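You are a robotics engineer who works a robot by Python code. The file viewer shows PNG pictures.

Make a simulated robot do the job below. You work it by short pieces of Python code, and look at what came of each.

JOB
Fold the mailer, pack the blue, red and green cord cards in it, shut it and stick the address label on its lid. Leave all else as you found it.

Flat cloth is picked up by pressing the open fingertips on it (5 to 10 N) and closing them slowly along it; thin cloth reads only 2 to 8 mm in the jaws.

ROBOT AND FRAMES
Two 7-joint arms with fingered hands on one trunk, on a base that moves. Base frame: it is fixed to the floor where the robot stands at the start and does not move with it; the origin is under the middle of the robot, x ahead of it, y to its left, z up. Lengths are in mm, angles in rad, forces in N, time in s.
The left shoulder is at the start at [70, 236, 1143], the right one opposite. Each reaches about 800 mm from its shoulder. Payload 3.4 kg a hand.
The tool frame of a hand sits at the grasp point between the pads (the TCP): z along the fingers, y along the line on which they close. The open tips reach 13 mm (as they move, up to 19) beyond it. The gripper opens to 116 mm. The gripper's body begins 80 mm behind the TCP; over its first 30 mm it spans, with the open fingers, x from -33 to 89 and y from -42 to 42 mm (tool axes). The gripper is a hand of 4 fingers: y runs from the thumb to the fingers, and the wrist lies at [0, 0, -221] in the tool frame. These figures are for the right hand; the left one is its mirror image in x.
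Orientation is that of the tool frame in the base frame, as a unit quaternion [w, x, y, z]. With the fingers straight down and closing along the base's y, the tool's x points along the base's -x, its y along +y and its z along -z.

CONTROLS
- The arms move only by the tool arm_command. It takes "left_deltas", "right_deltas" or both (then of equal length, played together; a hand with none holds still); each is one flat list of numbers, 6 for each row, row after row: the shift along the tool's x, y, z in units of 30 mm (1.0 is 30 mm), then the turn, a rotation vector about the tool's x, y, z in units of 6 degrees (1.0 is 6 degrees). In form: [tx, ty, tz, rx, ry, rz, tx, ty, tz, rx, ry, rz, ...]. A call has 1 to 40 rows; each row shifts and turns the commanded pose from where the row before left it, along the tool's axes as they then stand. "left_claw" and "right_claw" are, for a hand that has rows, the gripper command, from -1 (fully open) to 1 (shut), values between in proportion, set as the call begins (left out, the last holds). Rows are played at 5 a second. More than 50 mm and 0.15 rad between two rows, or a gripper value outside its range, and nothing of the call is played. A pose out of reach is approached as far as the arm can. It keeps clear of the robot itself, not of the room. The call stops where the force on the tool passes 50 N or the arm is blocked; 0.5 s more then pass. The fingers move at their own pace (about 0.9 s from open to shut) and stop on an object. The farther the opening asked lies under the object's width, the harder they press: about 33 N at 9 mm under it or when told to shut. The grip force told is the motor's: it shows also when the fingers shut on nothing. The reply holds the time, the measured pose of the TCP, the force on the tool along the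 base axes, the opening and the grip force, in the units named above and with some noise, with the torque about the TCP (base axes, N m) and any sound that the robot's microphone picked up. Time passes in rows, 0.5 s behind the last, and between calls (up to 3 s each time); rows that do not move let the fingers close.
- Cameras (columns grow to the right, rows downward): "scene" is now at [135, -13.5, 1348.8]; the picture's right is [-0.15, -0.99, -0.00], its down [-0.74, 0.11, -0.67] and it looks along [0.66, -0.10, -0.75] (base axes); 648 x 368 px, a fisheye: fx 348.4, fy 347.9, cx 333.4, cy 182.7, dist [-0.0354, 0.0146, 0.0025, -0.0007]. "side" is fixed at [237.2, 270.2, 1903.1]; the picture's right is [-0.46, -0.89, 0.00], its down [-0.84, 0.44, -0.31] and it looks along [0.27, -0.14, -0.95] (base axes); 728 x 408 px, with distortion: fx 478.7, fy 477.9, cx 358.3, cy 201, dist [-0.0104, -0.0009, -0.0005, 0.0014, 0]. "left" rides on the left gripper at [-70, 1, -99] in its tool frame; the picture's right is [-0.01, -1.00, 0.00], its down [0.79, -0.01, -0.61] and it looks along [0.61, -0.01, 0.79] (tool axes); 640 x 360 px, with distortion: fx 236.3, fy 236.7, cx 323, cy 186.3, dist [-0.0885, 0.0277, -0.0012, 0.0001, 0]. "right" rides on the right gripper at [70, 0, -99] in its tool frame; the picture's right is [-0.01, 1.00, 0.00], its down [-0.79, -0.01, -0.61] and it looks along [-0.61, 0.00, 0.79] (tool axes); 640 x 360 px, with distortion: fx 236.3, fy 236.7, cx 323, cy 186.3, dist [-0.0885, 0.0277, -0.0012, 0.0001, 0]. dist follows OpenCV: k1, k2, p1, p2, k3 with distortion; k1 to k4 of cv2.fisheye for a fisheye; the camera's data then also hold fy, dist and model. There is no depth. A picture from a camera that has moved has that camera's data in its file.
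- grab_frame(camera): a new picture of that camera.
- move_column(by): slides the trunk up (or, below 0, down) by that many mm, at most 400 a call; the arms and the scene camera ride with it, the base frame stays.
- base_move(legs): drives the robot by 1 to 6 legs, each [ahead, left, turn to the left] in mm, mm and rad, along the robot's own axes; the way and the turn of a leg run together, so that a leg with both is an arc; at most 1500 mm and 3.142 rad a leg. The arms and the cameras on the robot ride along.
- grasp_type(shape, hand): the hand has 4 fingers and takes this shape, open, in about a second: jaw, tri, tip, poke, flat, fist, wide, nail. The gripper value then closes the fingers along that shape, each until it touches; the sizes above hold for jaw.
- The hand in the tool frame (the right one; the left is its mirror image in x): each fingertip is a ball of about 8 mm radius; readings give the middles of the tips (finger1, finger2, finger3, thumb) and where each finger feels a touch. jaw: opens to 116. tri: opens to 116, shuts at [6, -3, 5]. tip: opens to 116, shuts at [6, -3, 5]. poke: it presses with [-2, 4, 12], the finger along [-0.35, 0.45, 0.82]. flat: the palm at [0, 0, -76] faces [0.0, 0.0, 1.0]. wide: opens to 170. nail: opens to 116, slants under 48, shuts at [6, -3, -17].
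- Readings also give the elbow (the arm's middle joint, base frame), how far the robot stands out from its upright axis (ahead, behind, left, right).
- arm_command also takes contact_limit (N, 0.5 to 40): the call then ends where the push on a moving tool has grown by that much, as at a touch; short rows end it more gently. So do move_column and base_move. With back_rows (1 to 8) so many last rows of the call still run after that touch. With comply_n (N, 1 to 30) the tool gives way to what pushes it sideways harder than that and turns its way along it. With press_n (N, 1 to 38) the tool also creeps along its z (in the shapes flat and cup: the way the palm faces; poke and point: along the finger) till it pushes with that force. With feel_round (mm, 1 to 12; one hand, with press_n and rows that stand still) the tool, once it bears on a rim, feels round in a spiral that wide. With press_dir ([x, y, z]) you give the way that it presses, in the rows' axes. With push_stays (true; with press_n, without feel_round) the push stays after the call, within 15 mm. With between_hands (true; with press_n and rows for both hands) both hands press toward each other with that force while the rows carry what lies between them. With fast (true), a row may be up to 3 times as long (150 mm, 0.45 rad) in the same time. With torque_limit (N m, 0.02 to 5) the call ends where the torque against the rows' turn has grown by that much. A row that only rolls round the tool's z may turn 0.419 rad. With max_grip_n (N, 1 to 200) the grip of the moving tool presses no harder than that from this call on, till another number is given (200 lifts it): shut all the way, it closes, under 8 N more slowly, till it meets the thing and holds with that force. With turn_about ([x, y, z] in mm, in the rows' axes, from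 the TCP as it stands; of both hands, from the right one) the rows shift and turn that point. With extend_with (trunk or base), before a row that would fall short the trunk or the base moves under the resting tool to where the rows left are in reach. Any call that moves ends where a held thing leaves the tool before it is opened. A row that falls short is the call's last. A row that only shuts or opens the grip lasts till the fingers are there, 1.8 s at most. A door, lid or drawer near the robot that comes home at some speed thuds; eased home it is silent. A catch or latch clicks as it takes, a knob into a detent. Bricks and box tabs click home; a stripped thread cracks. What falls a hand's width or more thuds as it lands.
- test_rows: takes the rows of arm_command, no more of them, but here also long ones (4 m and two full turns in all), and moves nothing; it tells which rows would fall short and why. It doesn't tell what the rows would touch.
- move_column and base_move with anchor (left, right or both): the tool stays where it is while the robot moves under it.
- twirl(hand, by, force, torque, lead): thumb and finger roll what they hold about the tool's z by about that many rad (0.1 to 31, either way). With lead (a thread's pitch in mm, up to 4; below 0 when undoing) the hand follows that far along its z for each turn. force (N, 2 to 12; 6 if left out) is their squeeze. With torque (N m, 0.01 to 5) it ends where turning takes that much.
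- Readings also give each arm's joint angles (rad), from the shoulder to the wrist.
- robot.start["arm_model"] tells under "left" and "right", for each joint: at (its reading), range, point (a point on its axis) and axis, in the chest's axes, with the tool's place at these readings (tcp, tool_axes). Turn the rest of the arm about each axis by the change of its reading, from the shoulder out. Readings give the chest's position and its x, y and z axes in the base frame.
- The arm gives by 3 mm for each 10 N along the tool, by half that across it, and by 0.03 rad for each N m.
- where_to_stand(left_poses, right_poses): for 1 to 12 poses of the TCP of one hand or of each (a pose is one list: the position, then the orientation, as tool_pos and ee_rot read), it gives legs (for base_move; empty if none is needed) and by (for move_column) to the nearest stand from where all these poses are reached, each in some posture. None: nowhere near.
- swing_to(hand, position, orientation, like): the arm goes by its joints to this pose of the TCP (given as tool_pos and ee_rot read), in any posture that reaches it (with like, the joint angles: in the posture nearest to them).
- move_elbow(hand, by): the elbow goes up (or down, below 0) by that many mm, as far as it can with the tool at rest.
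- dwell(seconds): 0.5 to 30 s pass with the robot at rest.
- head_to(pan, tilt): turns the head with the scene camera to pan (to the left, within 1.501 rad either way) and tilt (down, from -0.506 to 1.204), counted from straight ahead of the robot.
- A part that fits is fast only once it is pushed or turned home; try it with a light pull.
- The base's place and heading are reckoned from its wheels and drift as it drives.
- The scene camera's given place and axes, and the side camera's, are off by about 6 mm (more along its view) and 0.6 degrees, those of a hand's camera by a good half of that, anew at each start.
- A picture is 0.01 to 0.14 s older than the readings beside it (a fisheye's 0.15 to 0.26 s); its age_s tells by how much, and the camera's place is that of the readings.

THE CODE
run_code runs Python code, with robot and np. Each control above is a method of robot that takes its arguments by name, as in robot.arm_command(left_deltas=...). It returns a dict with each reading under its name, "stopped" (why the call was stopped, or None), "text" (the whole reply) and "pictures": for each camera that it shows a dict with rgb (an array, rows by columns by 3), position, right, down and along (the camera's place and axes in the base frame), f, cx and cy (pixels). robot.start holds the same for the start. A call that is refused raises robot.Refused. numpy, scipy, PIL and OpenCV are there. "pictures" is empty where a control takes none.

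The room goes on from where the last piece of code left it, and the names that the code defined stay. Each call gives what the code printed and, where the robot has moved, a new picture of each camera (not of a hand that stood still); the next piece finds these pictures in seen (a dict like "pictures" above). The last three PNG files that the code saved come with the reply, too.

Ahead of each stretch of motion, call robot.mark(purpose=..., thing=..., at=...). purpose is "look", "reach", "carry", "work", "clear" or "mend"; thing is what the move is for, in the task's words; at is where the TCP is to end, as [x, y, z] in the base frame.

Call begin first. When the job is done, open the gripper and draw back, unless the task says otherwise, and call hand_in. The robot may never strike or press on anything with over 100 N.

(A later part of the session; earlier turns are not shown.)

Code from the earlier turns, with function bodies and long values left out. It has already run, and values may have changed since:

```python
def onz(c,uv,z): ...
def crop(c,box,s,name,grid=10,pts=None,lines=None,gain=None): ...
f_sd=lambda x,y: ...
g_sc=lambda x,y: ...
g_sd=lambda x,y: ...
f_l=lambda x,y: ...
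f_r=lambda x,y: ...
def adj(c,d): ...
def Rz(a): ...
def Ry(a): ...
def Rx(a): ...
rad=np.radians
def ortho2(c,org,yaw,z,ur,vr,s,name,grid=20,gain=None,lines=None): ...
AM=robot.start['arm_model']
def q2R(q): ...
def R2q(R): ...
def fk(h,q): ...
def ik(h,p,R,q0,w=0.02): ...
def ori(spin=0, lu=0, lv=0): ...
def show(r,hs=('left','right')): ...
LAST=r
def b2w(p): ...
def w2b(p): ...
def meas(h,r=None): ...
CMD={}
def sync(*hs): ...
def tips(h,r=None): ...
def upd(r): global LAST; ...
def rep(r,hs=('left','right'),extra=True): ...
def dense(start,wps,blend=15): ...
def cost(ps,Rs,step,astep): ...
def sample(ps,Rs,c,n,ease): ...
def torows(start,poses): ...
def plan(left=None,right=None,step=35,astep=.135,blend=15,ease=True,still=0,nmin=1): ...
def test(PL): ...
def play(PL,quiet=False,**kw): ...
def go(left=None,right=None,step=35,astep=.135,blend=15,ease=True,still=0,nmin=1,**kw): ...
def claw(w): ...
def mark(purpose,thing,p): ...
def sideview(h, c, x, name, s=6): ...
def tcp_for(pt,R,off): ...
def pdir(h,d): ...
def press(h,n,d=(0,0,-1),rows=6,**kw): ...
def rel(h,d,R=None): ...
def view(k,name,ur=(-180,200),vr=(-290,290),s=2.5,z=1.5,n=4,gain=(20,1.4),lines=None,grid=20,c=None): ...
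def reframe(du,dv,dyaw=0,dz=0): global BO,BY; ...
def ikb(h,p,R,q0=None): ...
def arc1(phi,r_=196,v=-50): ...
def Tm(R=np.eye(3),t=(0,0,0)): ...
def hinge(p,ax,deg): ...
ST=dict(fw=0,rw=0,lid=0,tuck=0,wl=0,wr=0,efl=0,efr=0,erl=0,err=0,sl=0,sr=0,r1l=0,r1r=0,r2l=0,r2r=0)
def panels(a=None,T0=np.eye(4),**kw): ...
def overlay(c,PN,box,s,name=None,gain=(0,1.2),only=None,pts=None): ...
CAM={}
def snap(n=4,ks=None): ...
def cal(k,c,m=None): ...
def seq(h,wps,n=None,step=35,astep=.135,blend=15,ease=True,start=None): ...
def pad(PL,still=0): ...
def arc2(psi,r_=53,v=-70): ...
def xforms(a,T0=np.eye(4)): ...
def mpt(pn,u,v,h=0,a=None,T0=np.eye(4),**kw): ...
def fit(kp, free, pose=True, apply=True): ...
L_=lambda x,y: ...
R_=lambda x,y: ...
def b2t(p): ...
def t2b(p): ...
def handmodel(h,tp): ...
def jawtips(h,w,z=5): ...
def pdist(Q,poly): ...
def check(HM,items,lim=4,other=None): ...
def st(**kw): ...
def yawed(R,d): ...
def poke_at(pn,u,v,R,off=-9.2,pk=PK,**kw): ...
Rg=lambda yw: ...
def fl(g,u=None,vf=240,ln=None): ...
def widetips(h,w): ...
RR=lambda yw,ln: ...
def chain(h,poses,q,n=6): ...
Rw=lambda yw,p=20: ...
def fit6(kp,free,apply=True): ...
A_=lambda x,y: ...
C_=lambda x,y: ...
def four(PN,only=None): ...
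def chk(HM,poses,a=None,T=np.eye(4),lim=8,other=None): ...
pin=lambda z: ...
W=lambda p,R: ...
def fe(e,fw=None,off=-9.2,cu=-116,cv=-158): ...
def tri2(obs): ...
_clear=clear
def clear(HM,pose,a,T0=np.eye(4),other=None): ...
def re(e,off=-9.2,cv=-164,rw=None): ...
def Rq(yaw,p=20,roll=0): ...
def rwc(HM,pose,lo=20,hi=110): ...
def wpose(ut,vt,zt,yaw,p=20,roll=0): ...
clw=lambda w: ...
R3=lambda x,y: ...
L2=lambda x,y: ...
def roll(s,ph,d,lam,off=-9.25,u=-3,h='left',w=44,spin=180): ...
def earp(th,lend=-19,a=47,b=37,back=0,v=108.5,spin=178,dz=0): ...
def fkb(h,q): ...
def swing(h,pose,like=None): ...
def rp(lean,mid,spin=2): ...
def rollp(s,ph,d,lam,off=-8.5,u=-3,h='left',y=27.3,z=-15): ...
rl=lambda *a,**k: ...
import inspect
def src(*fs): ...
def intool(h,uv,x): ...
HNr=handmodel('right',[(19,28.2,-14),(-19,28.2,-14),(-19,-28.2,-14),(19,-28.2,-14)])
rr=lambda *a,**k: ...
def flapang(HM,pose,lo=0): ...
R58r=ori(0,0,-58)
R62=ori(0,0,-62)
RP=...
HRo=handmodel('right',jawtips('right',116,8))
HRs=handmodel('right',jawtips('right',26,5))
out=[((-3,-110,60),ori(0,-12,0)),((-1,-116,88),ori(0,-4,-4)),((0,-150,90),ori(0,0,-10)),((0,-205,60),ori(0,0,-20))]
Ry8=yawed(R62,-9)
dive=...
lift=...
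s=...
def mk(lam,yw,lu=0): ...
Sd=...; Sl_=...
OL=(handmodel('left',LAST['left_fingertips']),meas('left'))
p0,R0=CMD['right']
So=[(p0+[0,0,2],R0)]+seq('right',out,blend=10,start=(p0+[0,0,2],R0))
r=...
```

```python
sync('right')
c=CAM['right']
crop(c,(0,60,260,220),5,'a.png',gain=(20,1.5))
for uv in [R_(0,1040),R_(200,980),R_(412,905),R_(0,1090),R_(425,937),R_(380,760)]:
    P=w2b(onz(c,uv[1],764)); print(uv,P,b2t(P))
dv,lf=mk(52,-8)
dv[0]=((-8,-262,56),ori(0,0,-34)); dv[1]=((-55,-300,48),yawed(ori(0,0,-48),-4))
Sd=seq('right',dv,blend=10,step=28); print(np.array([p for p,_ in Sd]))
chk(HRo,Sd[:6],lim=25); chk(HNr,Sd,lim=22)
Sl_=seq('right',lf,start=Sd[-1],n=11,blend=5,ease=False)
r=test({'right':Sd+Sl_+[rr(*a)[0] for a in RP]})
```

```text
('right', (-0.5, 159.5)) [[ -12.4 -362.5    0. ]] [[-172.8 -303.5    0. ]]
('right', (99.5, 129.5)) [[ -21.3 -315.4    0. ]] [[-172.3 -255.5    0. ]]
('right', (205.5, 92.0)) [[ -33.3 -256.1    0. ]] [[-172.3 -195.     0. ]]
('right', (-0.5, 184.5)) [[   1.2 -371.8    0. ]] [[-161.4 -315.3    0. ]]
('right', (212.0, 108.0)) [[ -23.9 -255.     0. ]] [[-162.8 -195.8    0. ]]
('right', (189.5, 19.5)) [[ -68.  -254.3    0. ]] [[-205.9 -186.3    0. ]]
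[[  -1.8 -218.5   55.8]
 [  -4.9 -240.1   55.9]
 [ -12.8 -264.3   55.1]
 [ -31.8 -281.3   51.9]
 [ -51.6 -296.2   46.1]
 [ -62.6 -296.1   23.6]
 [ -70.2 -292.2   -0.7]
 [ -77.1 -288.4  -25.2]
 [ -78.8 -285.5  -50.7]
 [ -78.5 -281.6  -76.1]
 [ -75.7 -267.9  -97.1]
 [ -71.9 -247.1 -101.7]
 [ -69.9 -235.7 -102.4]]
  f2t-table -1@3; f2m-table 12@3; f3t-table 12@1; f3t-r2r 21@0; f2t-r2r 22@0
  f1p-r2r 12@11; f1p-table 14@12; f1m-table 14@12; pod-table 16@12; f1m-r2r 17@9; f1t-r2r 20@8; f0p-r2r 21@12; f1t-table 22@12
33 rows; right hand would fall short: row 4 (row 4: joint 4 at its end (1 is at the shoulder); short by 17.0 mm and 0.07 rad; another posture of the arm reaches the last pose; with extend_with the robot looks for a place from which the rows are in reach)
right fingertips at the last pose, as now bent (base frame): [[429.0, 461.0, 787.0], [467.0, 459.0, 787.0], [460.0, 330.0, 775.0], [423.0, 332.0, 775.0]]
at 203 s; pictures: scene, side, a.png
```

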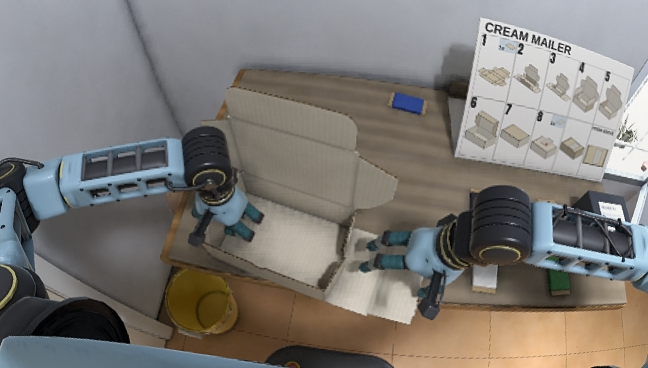

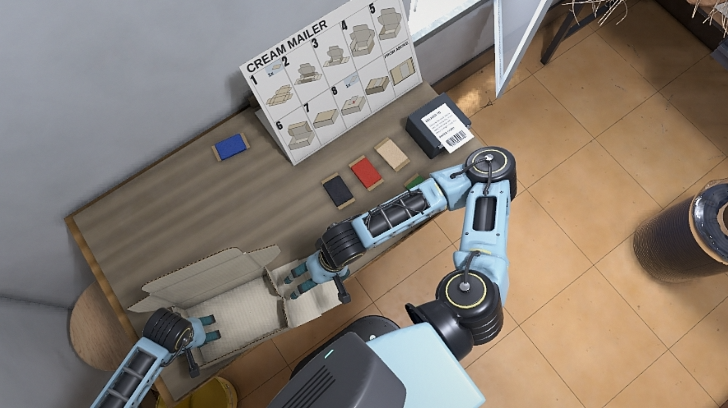

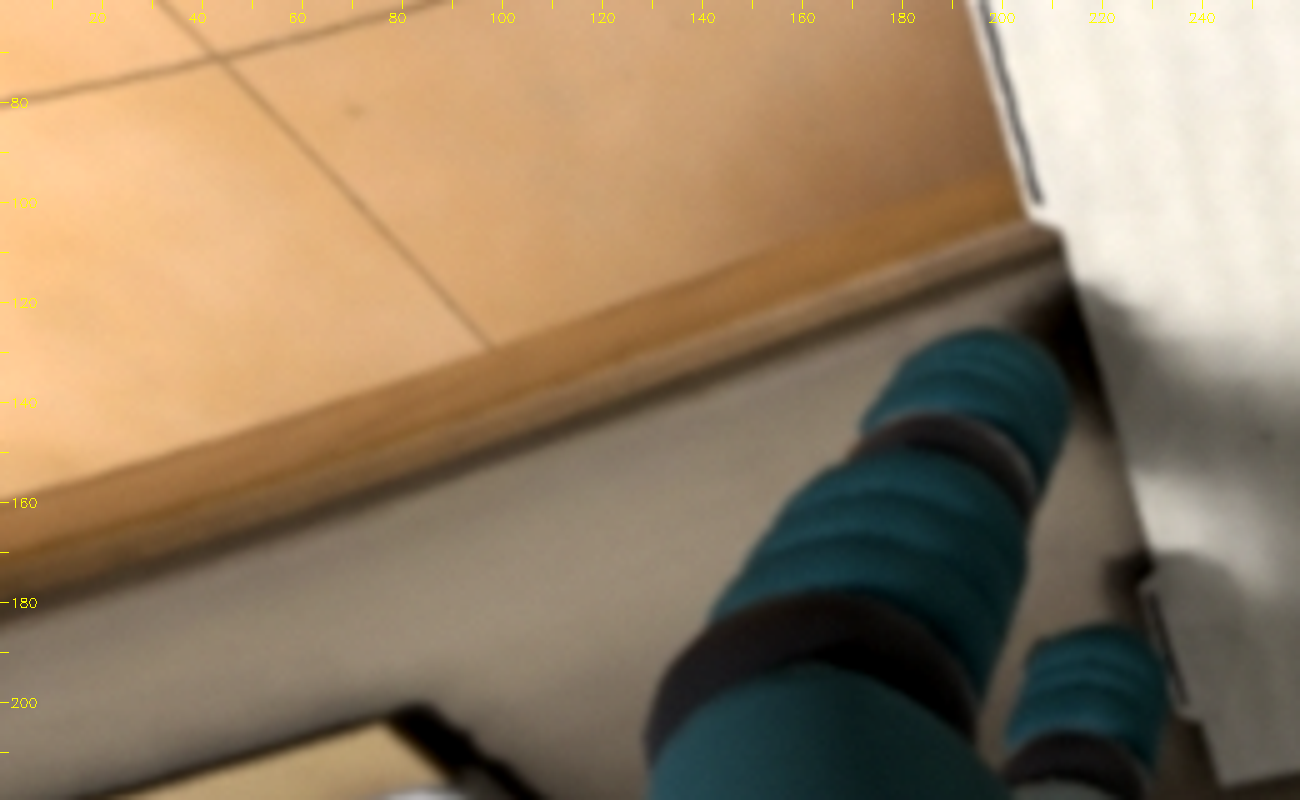

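```python
reframe(-1.5,0,0)
s_=inspect.getsource(_clear).replace('def clear','def _clear').replace('[-161,-720,-40]','[-166,-720,-40]'); exec(s_)
def mk(lam,yw,lu=0,du=-2):
    R=yawed(ori(0,lu,-lam),yw); K=lambda R,k:tcp_for(np.array(k)+[du,0,0],R,(-19,62*np.sign((R.T@[0,0,1])[1]),-48))
    Rm=yawed(ori(0,lu/2,-(lam+58)/2),yw/2)
    dv=[((-8,-268,40),ori(0,0,-43)),((-60,-294,34),yawed(ori(0,0,-lam),yw/2)),(K(R,(-61,-290,55)),R),(K(R,(-60,-285,0)),R),(K(R,(-57,-272,-22)),R),(K(R,(-51,-238,-24)),R)]
    lf=[(K(R,(-51,-238,-11)),R),(K(R,(-52,-234,33)),R),(K(Rm,(-53,-216,74)),Rm),((-75,-186,24),R58r),((-71,-180,52),yawed(R58r,4)),((-38,-168,74),yawed(R58r,5)),((-8,-152,90),yawed(R58r,2))]
    return dv,lf
dv,lf=mk(52,-9)
S0_=seq('right',[((2,-240,56),ori(0,0,-27))],n=4,ease=False); chk(HRo,S0_,lim=25)
Sd=seq('right',dv,blend=10,step=32,start=S0_[-1]); D=seq('right',dv,blend=10,n=40,start=S0_[-1]); chk(HNr,D,lim=22)
mn=min(min(clear(HNr,p,ST).values()) for p in D)
Sl_=seq('right',lf,start=Sd[-1],n=11,blend=5,ease=False)
r=test({'right':S0_+Sd+Sl_+[rr(*a)[0] for a in RP]})
if 'every row' in r['text'] and mn>7:
    mark('reach','mailer: right side flap, from below',Sd[-1][0])
    r=play({'right':S0_},right_claw=claw(46)); print(np.array(LAST['right_fingertips']))
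    if LAST['right_width']<58:
        r=play({'right':Sd}); print(np.array(LAST['right_fingertips']))
        snap(2); four(panels())
```

```text
f2t-table 11@3; f3t-table 11@3; f3t-r2r 21@0; f2t-r2r 21@0
  f1p-r2r 12@36; f1p-table 12@39; f1m-table 13@39; f2p-table 16@12; f2m-table 16@12; pod-table 17@39; f1m-r2r 17@32; f2t-table 17@13; f1t-r2r 19@26; f1t-table 20@39; f0p-r2r 22@39
35 rows; every row is in reach
right fingertips at the last pose, as now bent (base frame): [[427.0, 461.0, 787.0], [465.0, 459.0, 787.0], [458.0, 330.0, 776.0], [421.0, 333.0, 776.0]]
t 204.2 stopped: None
  right p [   3.  -240.4   56.5] cmd-p [-1.   0.4 -0.5] ang 0.2 F [0.4 0.6 0.3] w 57.2 g 0.2 q [1.0, 1.22, -1.54, 2.47, 1.1, -0.94, -0.11]
   | left_still pressing with: 22
   | left_touch: [[-18.7, 4.8, -23.0], [19.0, 5.9, -22.9], [19.3, -4.4, -21.4], [-20.2, -4.0, -22.0]]
   | right joints allow a turn about the tool's z of: [3.142, -2.967]
[[ 19.1  32.1  -7.9]
 [-19.   31.6  -8.8]
 [-18.7 -31.9  -6.5]
 [ 19.4 -31.8  -8.3]]
t 208.2 stopped: None
  right p [ -72.  -234.2 -102.7] cmd-p [ 0.2 -1.1  0.3] ang 0.1 F [-0.3  0.3  0.4] w 46.0 g 0.0 q [-0.71, 0.59, -0.31, 2.0, 1.24, -0.62, -1.38]
   | left_still pressing with: 22
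   | left_touch: [[-19.2, 4.4, -23.3], [19.1, 4.7, -23.0], [19.3, -3.6, -21.4], [-20.1, -3.6, -21.3]]
   | right joints allow a turn about the tool's z of: [3.665, -4.887]
[[ 18.9  27.8 -13.5]
 [-18.6  28.8 -14.1]
 [-19.6 -28.2 -13.3]
 [ 19.1 -28.5 -14.3]]
at 208 s; pictures: scene, right, side, a.png, b.png, c.png
```

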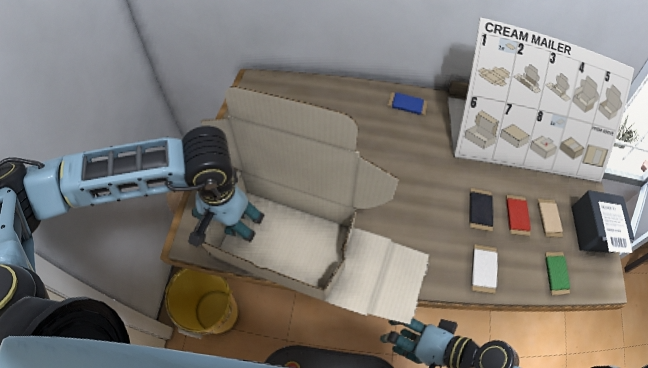

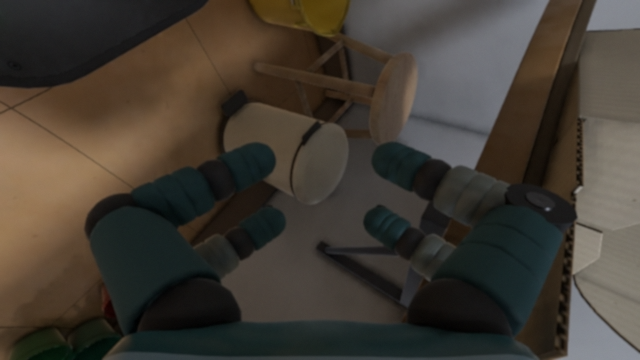

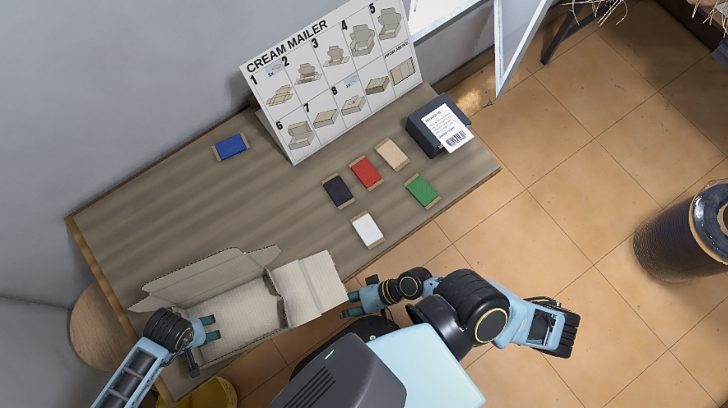

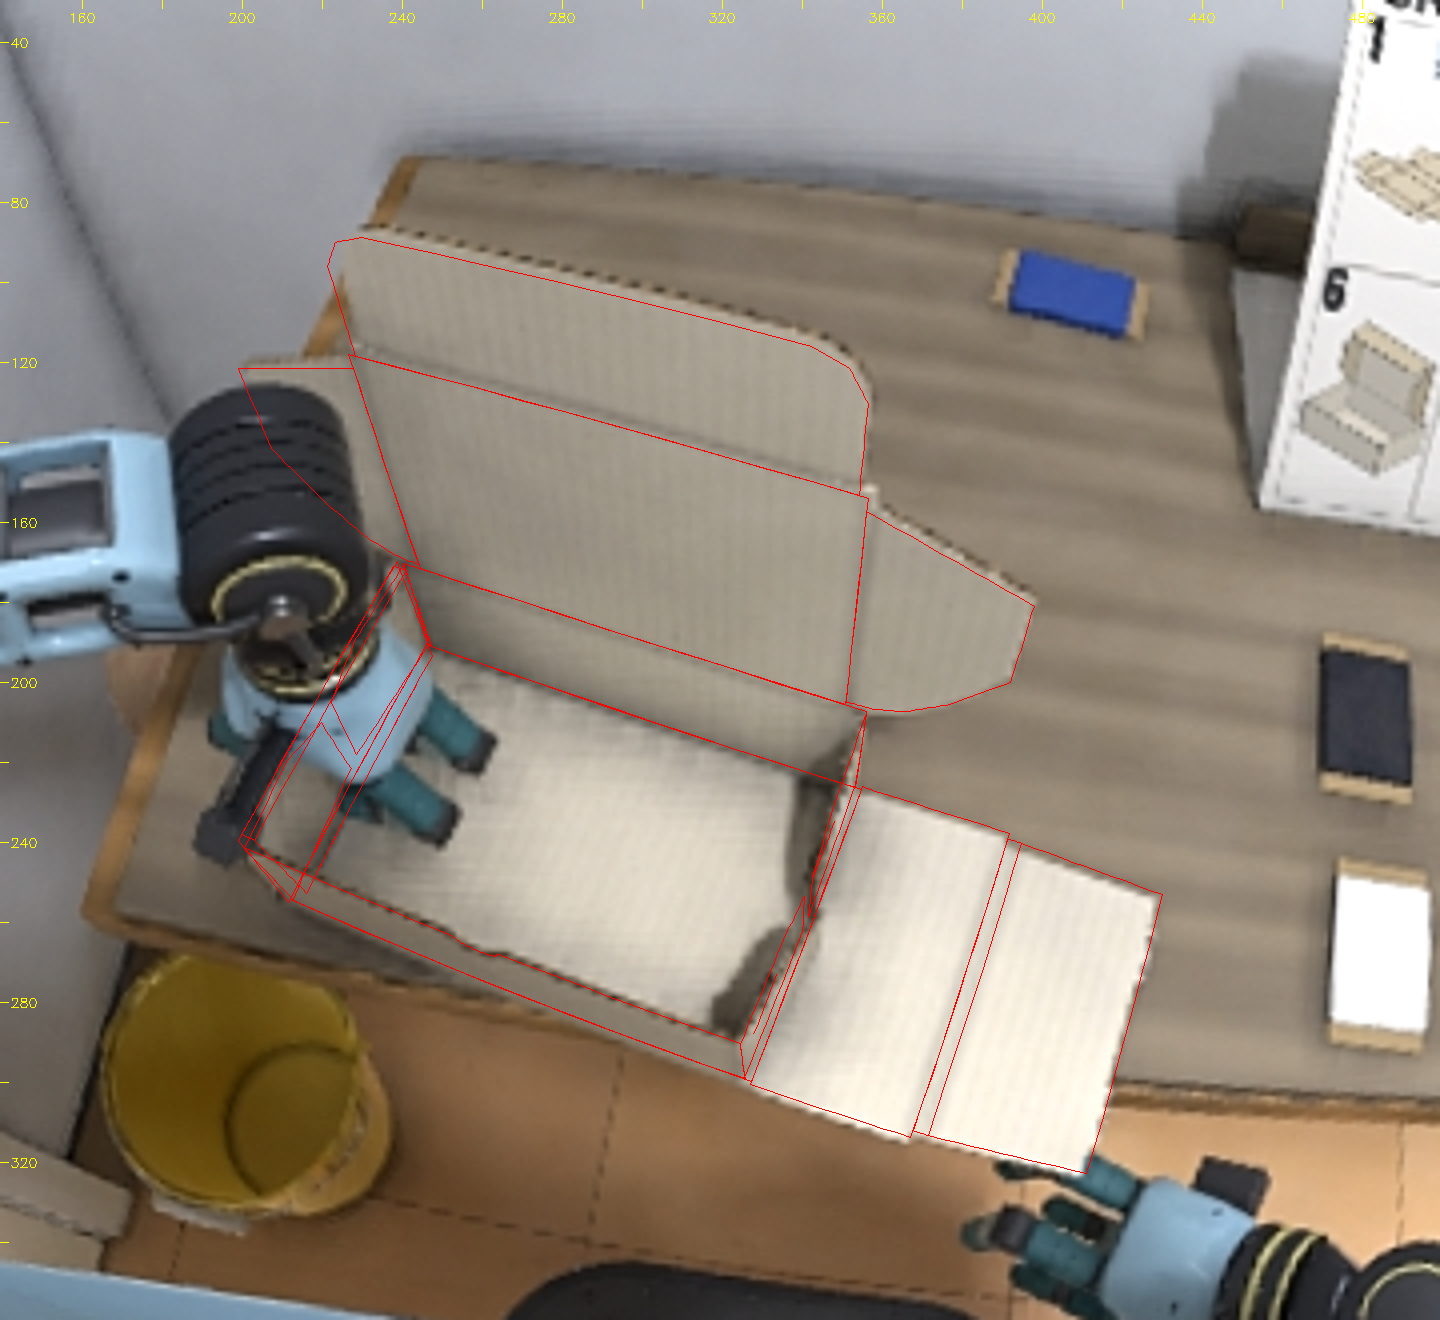

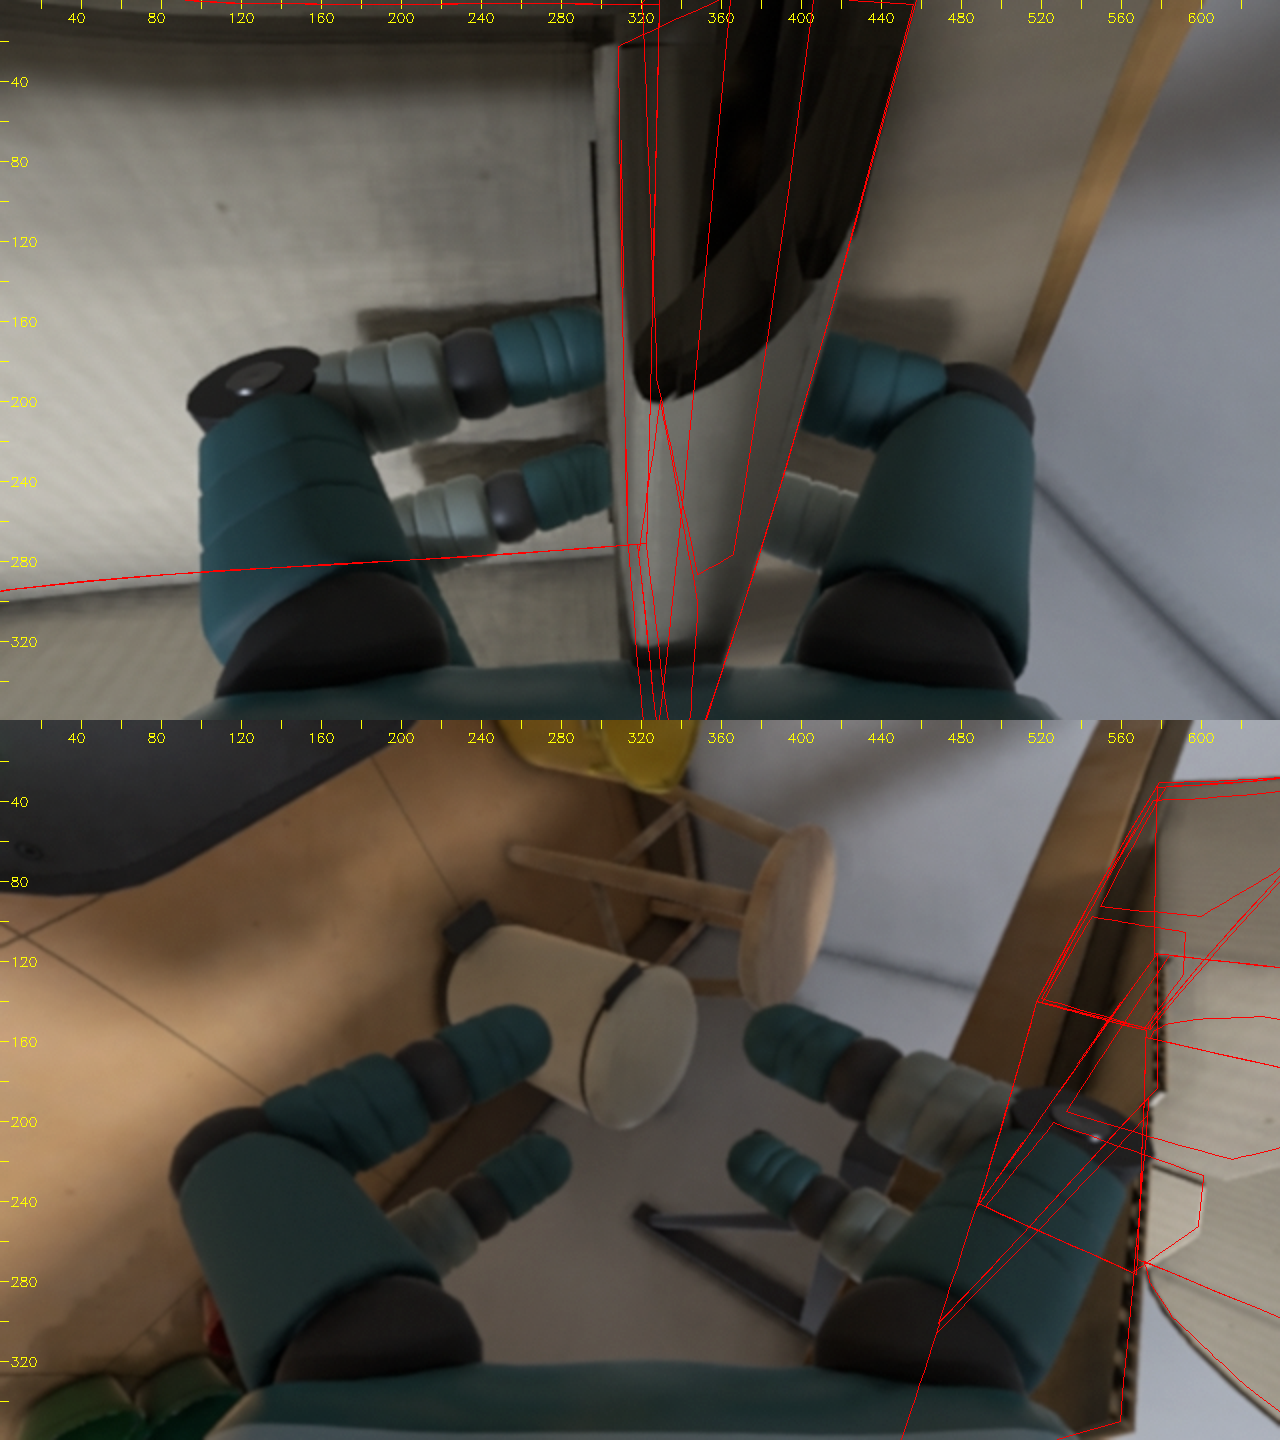

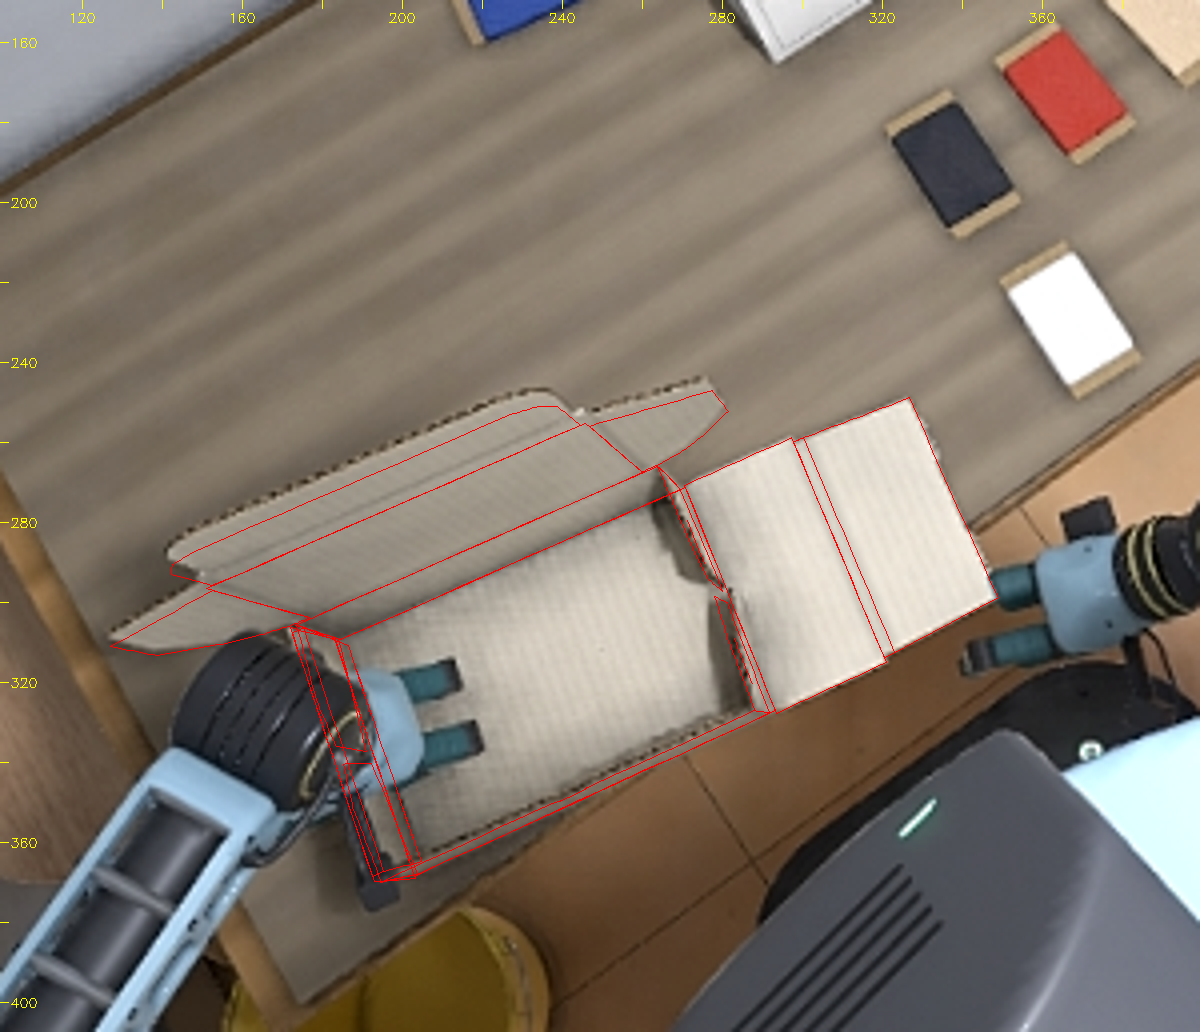

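```python
snap(4,['scene','side']); CARDPIC=dict(CAM)
Sl_=seq('right',lf,step=22,blend=6); D=seq('right',lf,n=40,blend=6)
print(min(min(v for (a,b),v in clear(HNr,p,ST).items() if b=='table') for p in D))
r=test({'right':Sl_})
if 'every row' in r['text']:
    mark('work','mailer: raise its right side',Sl_[-1][0])
    r=play({'right':Sl_}); rep(r,('left',),False); print(tips('right'))
    snap(2); four(panels(sr=78))
```

```text
12.425129840254641
13 rows; every row is in reach
right fingertips at the last pose, as now bent (base frame): [[414.0, 337.0, 885.0], [452.0, 337.0, 885.0], [452.0, 307.0, 838.0], [414.0, 308.0, 838.0]]
t 211.3 stopped: None
  right p [  -6.2 -152.9   91.1] cmd-p [-1.8  0.9 -1.1] ang 0.4 F [ 0.1 -0.9 -0.3] w 45.6 g 0.0 q [-0.26, 0.57, -0.34, 2.37, 1.15, -1.11, -0.82]
   | left_still pressing with: 22
   | left_touch: [[-17.7, 5.0, -20.7], [17.9, 4.4, -20.1], [19.1, -4.4, -21.5], [-19.0, -4.8, -21.4]]
   | right_touch: [-, [-23.0, 33.9, -9.1], -, -]
   | right joints allow a turn about the tool's z of: [3.142, -2.443]
t 211.3 stopped: None
  left p [  0.8 110.2 -10.3] cmd-p [ 0.2 -0.6  0. ] ang 0.0 F [-0.   4.4 21.3] w 10.7 g 24.0 q [0.93, 1.06, -1.45, 2.1, -2.14, 1.43, 2.47]
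[[ -25.1 -150.5  121.9]
 [  12.4 -149.   122.9]
 [  14.3 -178.2   74. ]
 [ -24.3 -180.7   74.4]]
at 211 s; pictures: scene, right, side, a.png, b.png, c.png
```

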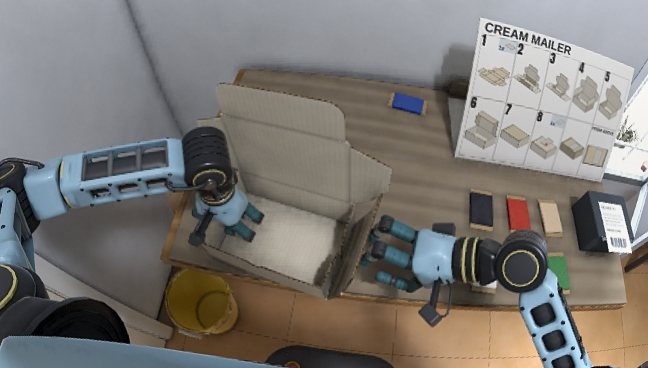

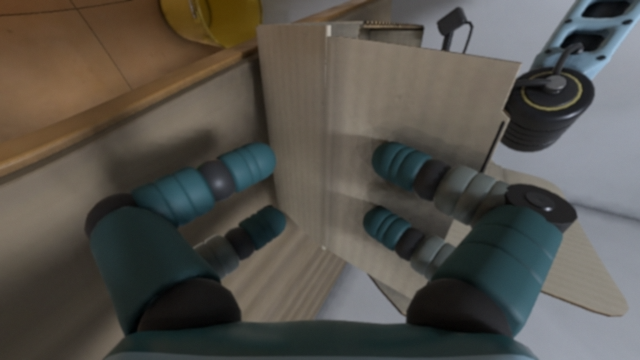

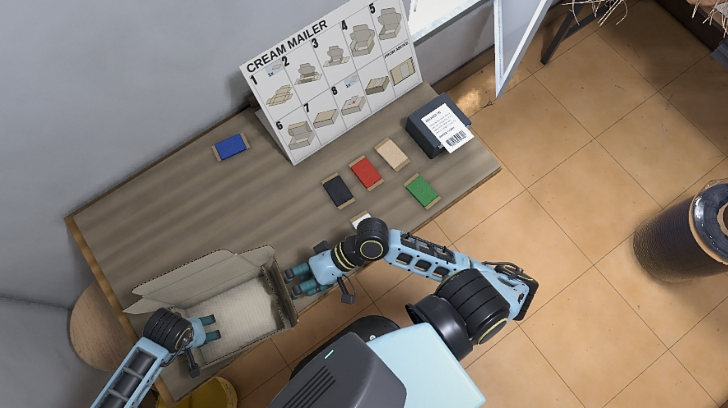

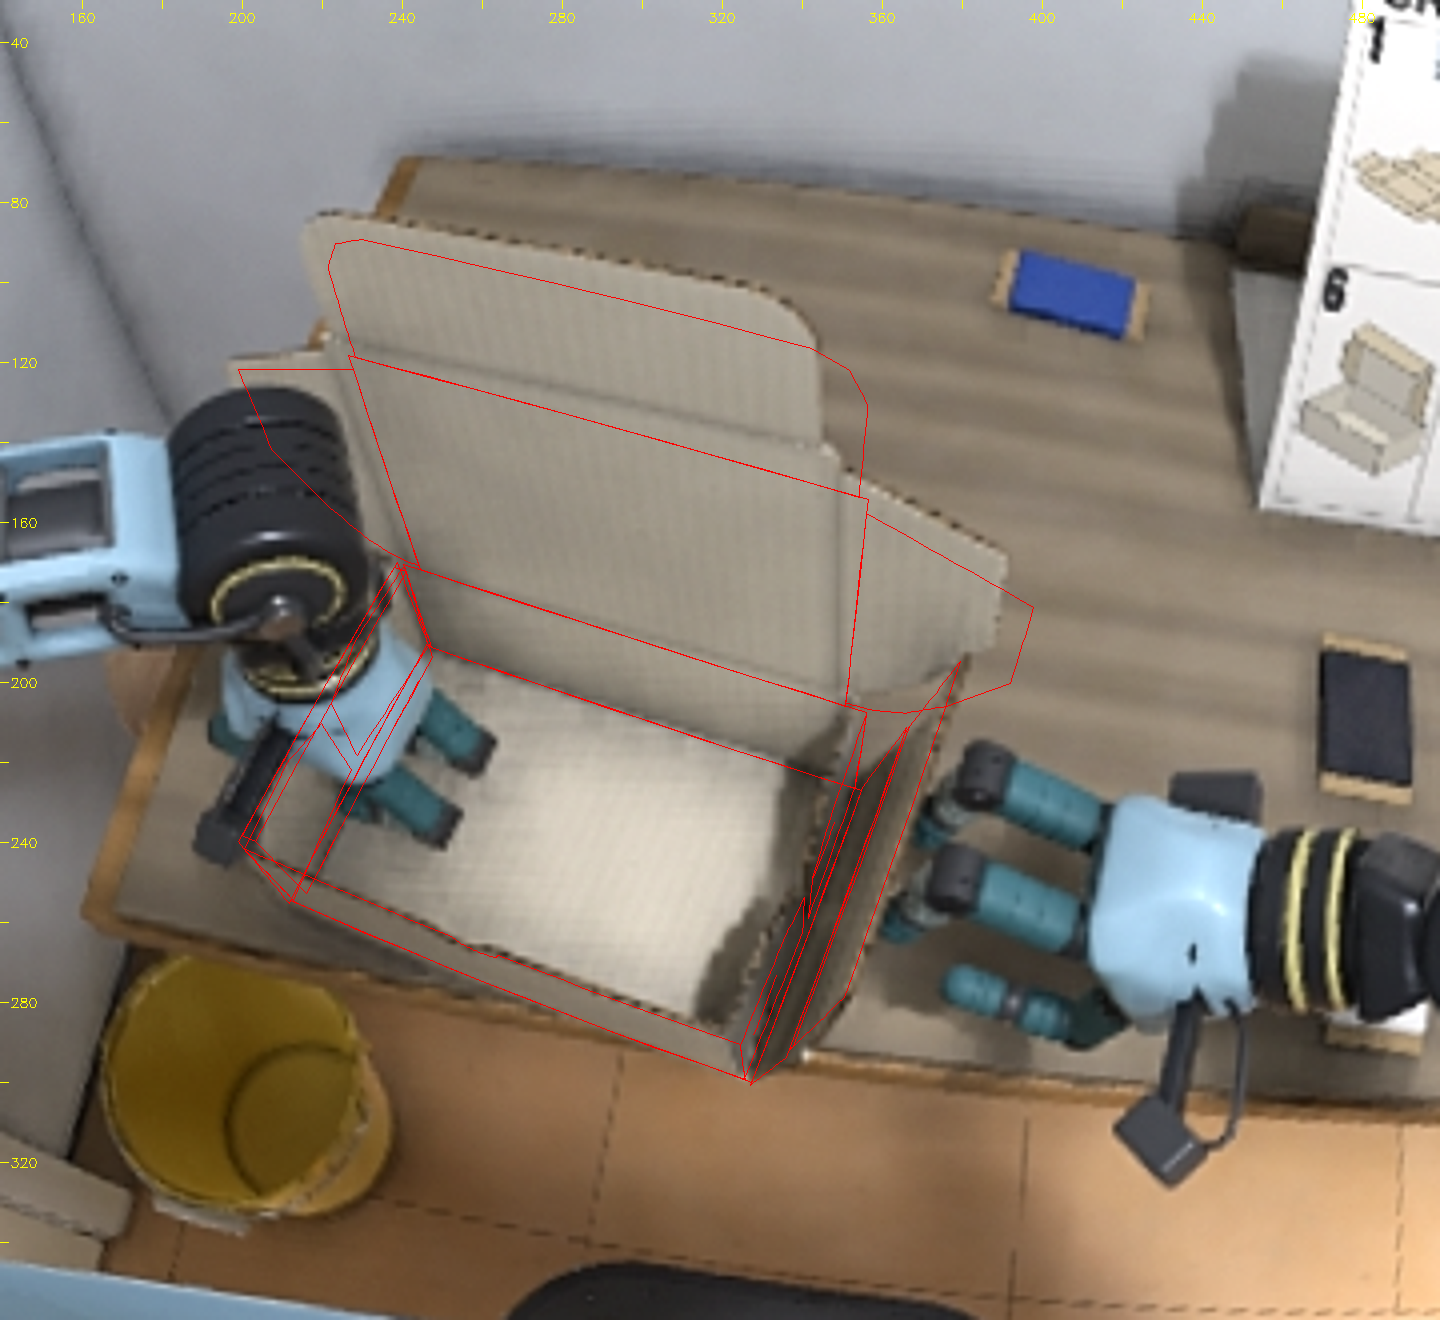

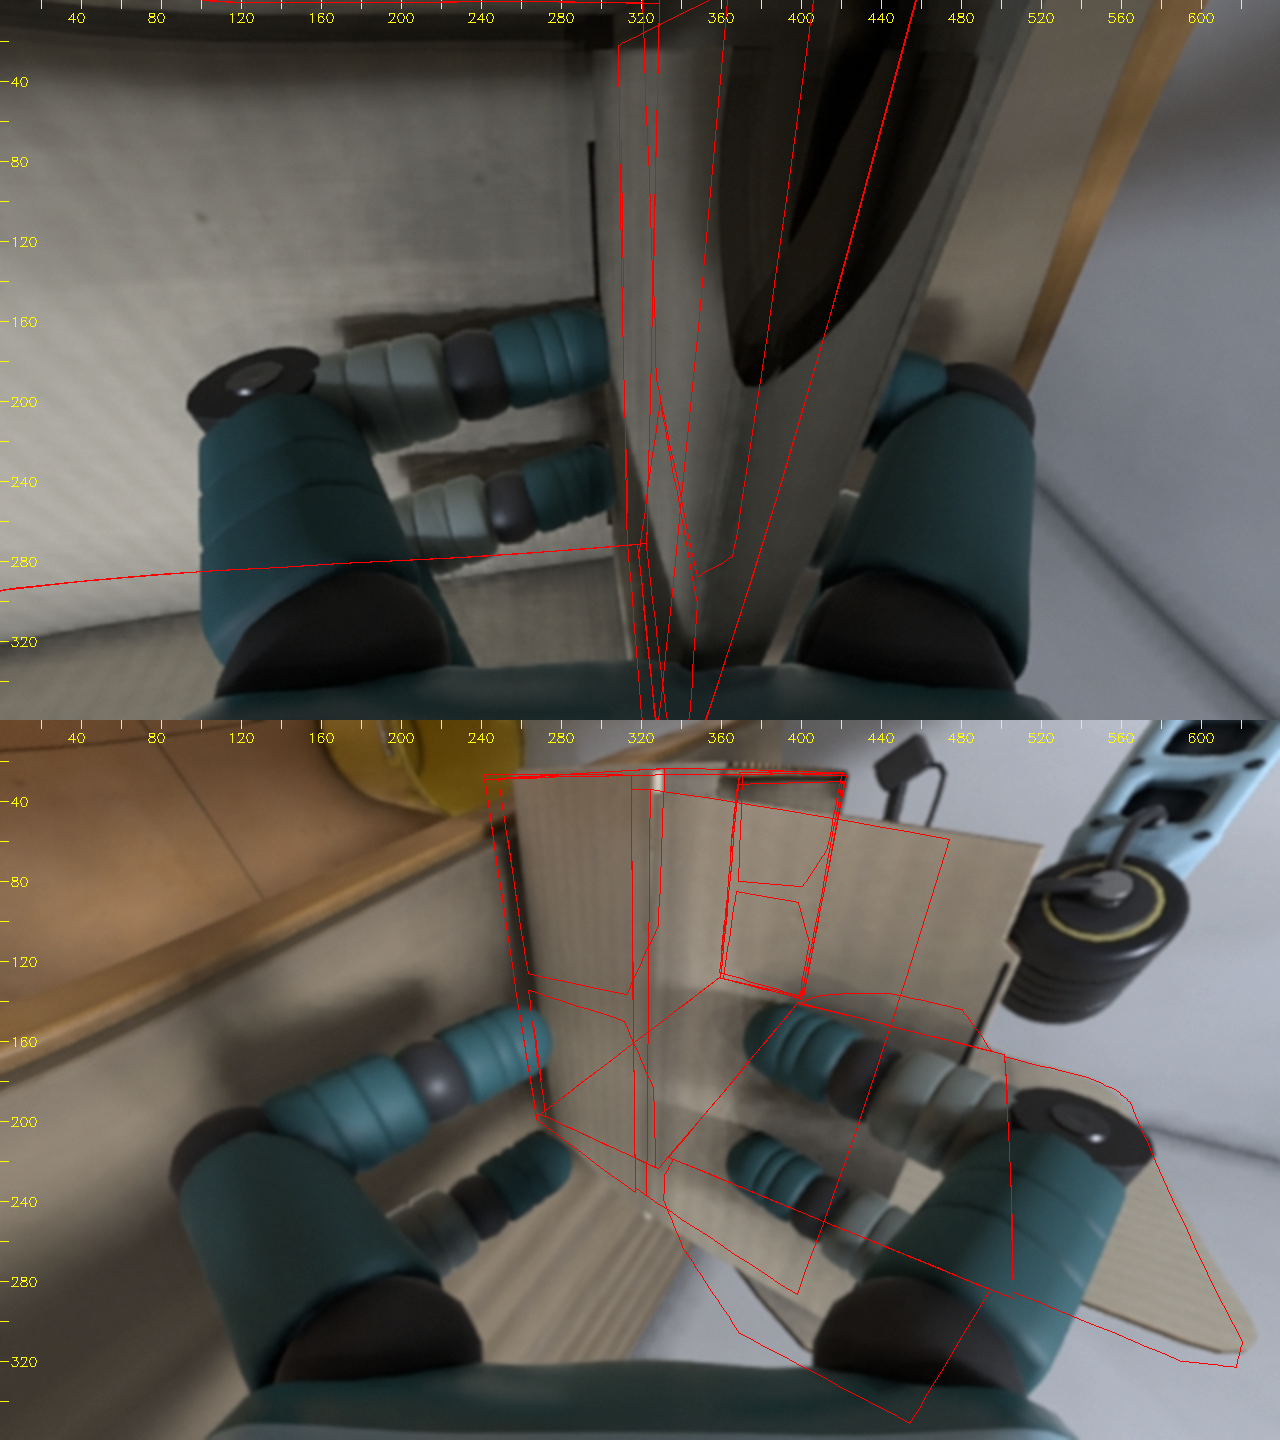

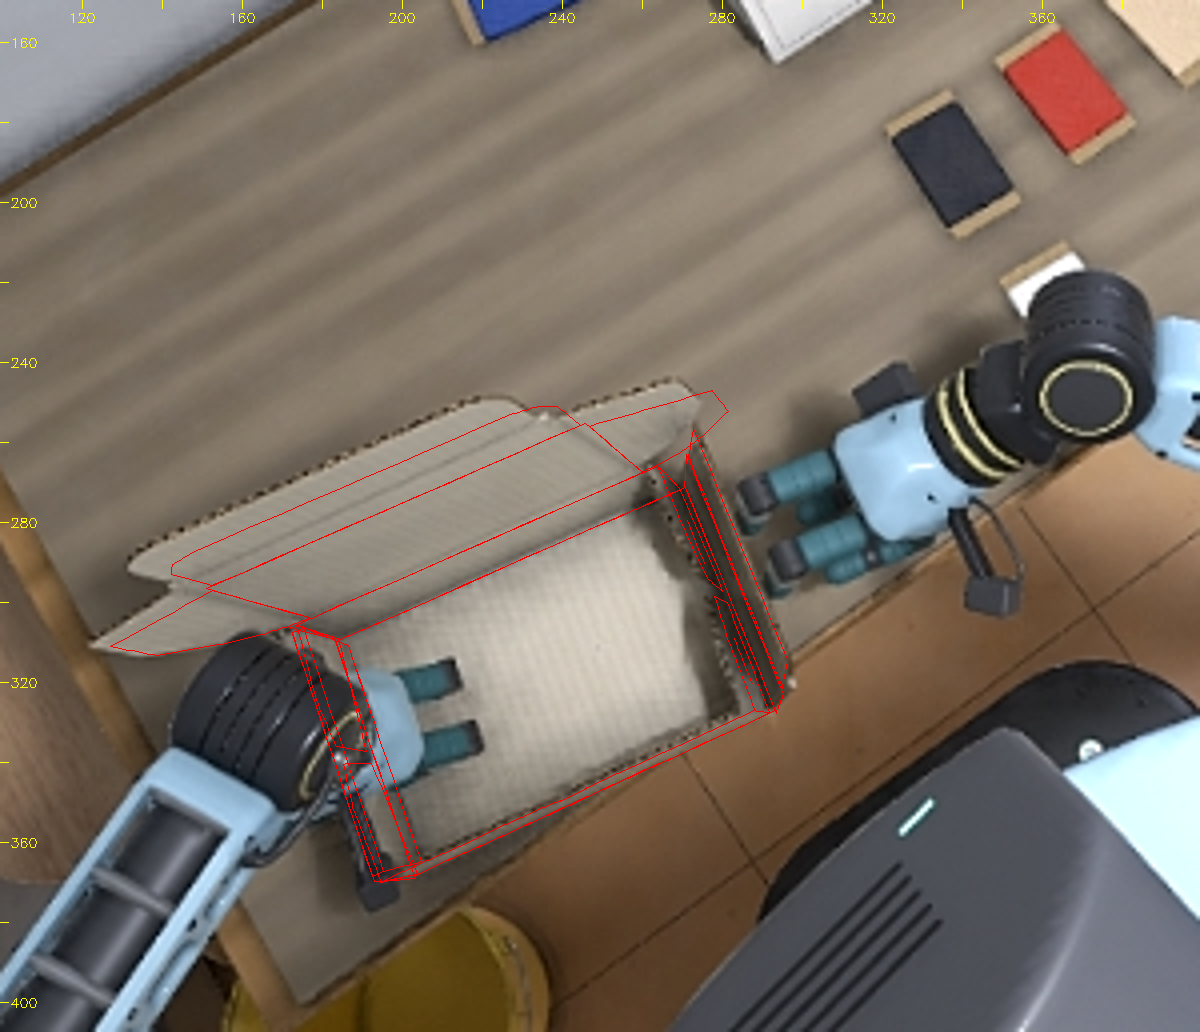

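```python
crop(CAM['scene'],(300,170,400,320),8,'a.png',gain=(10,1.4))
crop(CAM['side'],(240,235,320,345),10,'b.png',gain=(10,1.4))
ST.update(sr=72,r1r=1,r2r=1)
kp=[R_(515,768)+('sr',-73,-110.5),R_(656,764)+('sr',-73,-180),R_(1041,845)+('r2r',-66,-254.5),R_(648,1216)+('sr',73,-180),R_(843,772)+('fw',-140.5,107.5),
A_(1006,554)+('wr',252,-160),A_(228,359)+('wl',252,160),A_(838,452)+('lid',279.5,-98.5),A_(325,337)+('lid',279.5,98.5),A_(243,838)+('fw',-140.5,107.5),
C_(90,646)+('wl',252,160),C_(672,377)+('wr',252,-160),C_(543,417)+('lid',279.5,-98.5),C_(793,683)+('sr',-73,-180)]
T0=fit6(kp,['sr','rw','lid','r1r'],apply=False)
```

```text
u v yaw pitch roll z [-1.  -0.2 -0.3  0.2 -4.3  5.8] {'sr': 66.4, 'rw': 82.9, 'lid': 6.8, 'r1r': 5.1} res [0.2 0.9 0.  0.2 0.1 0.3 0.6 1.3 0.7 2.2 0.5 1.4 0.6 1.1]
at 211 s; pictures: a.png, b.png
```

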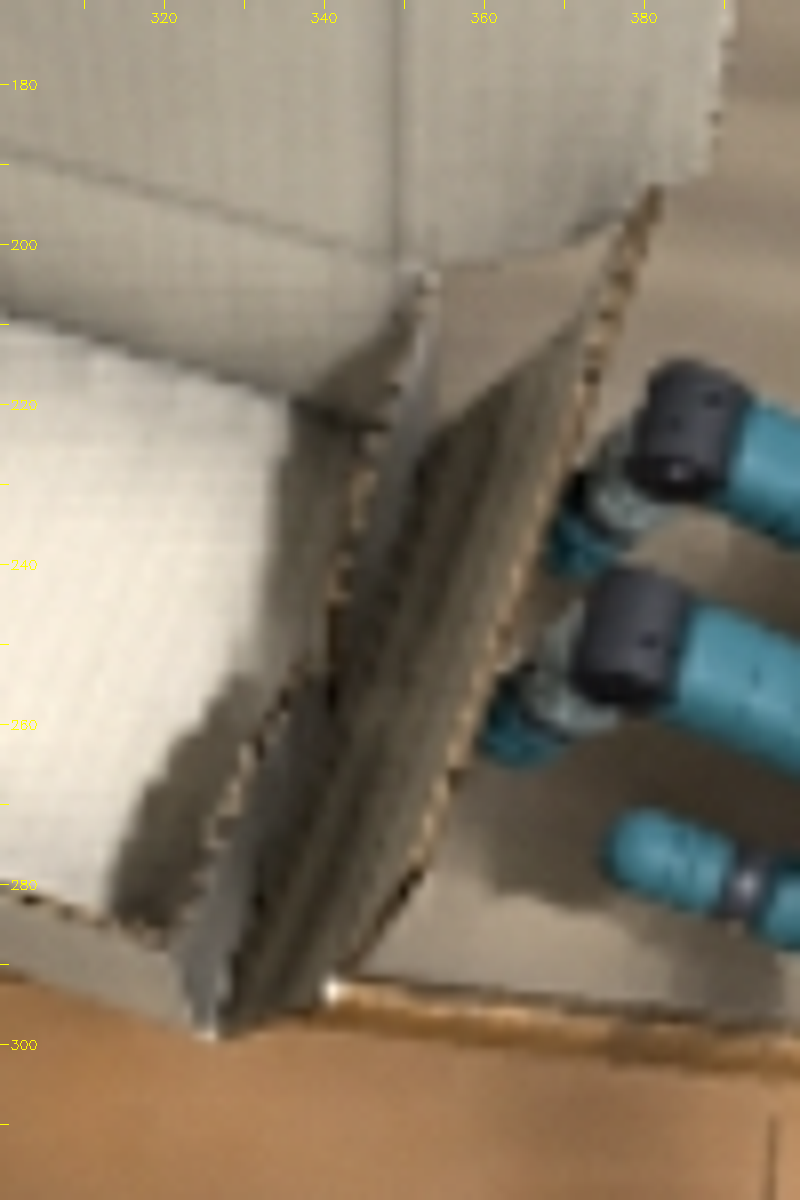

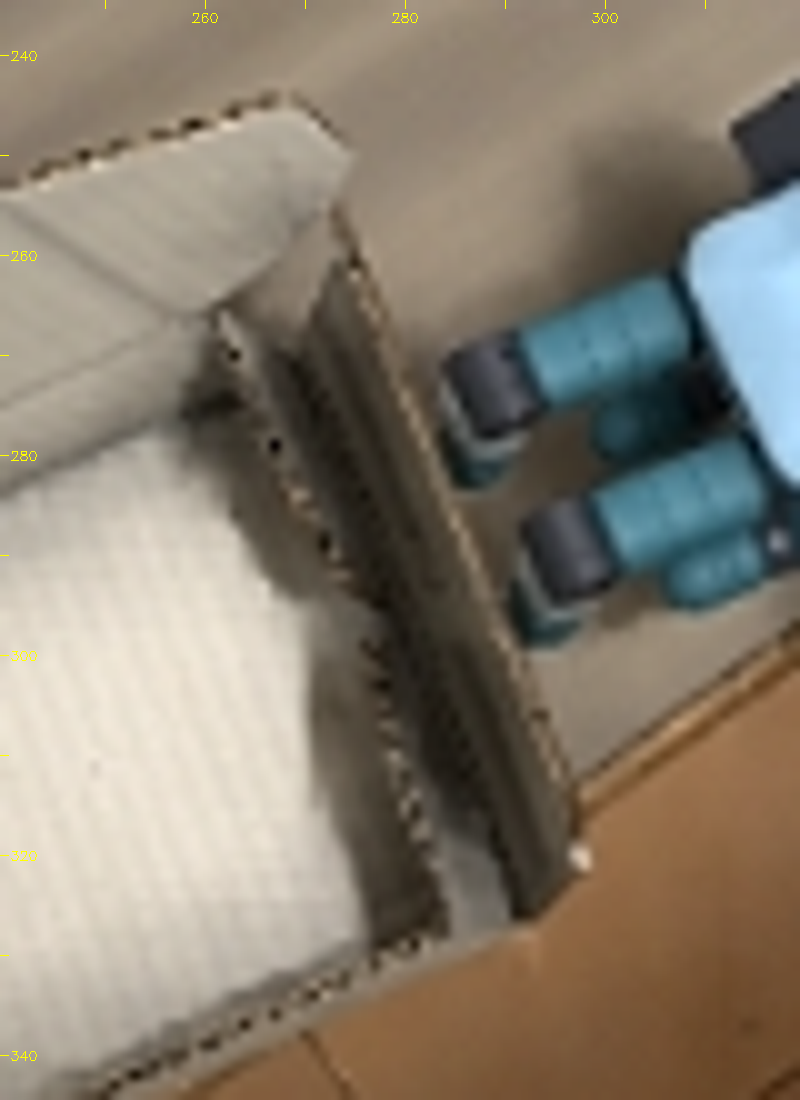

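```python
sync('left'); mid=tips('left').mean(0); p,R=CMD['left']; Rr=Rx(rad(6.5))
tg=(mid+Rr@(p-mid),Rr@R); print(mid,tg[0],tg[1][:,2])
S=seq('left',[tg],n=4,ease=False); r=test({'left':S})
if 'every row' in r['text']:
    mark('work','mailer: hold it down flat by its left wall',tg[0])
    r=play({'left':S+S[-1:]},press_n=24,press_dir=pdir('left',(0,0,-1)),push_stays=True,max_grip_n=28); rep(r,('right',),False); print(tips('left'))
    snap(2); four(panels(sr=75,r1r=2,r2r=2,rw=84,lid=6))
```

```text
[  0.7 107.4  12. ] [  0.8 112.7  -9.8] [ 0.   0.2 -1. ]
4 rows; every row is in reach
left fingertips at the last pose, as now bent (base frame): [[434.0, 583.0, 767.0], [472.0, 581.0, 767.0], [473.0, 600.0, 768.0], [435.0, 602.0, 768.0]]
t 212.6 stopped: None
  left p [  1.8 109.4 -10.7] cmd-p [-0.9  3.4  0.9] ang 0.6 F [-0.1  3.7 23.7] w 11.4 g 27.8 q [0.94, 1.0, -1.48, 2.1, -2.22, 1.53, 2.53]
   | left_still pressing with: 24
   | left_touch: [[-18.3, 5.1, -18.8], [19.1, 4.8, -18.7], [18.5, -5.4, -22.1], [-18.8, -4.9, -22.0]]
   | right_touch: [-, [-19.3, 32.7, -8.7], -, -]
   | left joints allow a turn about the tool's z of: [5.76, -0.524]
t 212.6 stopped: None
  right p [  -7.2 -153.1   90.4] cmd-p [-0.8  1.1 -0.4] ang 0.4 F [-0.1 -1.8  0.4] w 45.7 g 0.0 q [-0.26, 0.57, -0.34, 2.36, 1.15, -1.11, -0.83]
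[[-17.8  95.   10.1]
 [ 20.6  93.6  11. ]
 [ 20.7 114.1  11.9]
 [-17.6 114.3  11.8]]
at 213 s; pictures: scene, left, side, a.png, b.png, c.png
```

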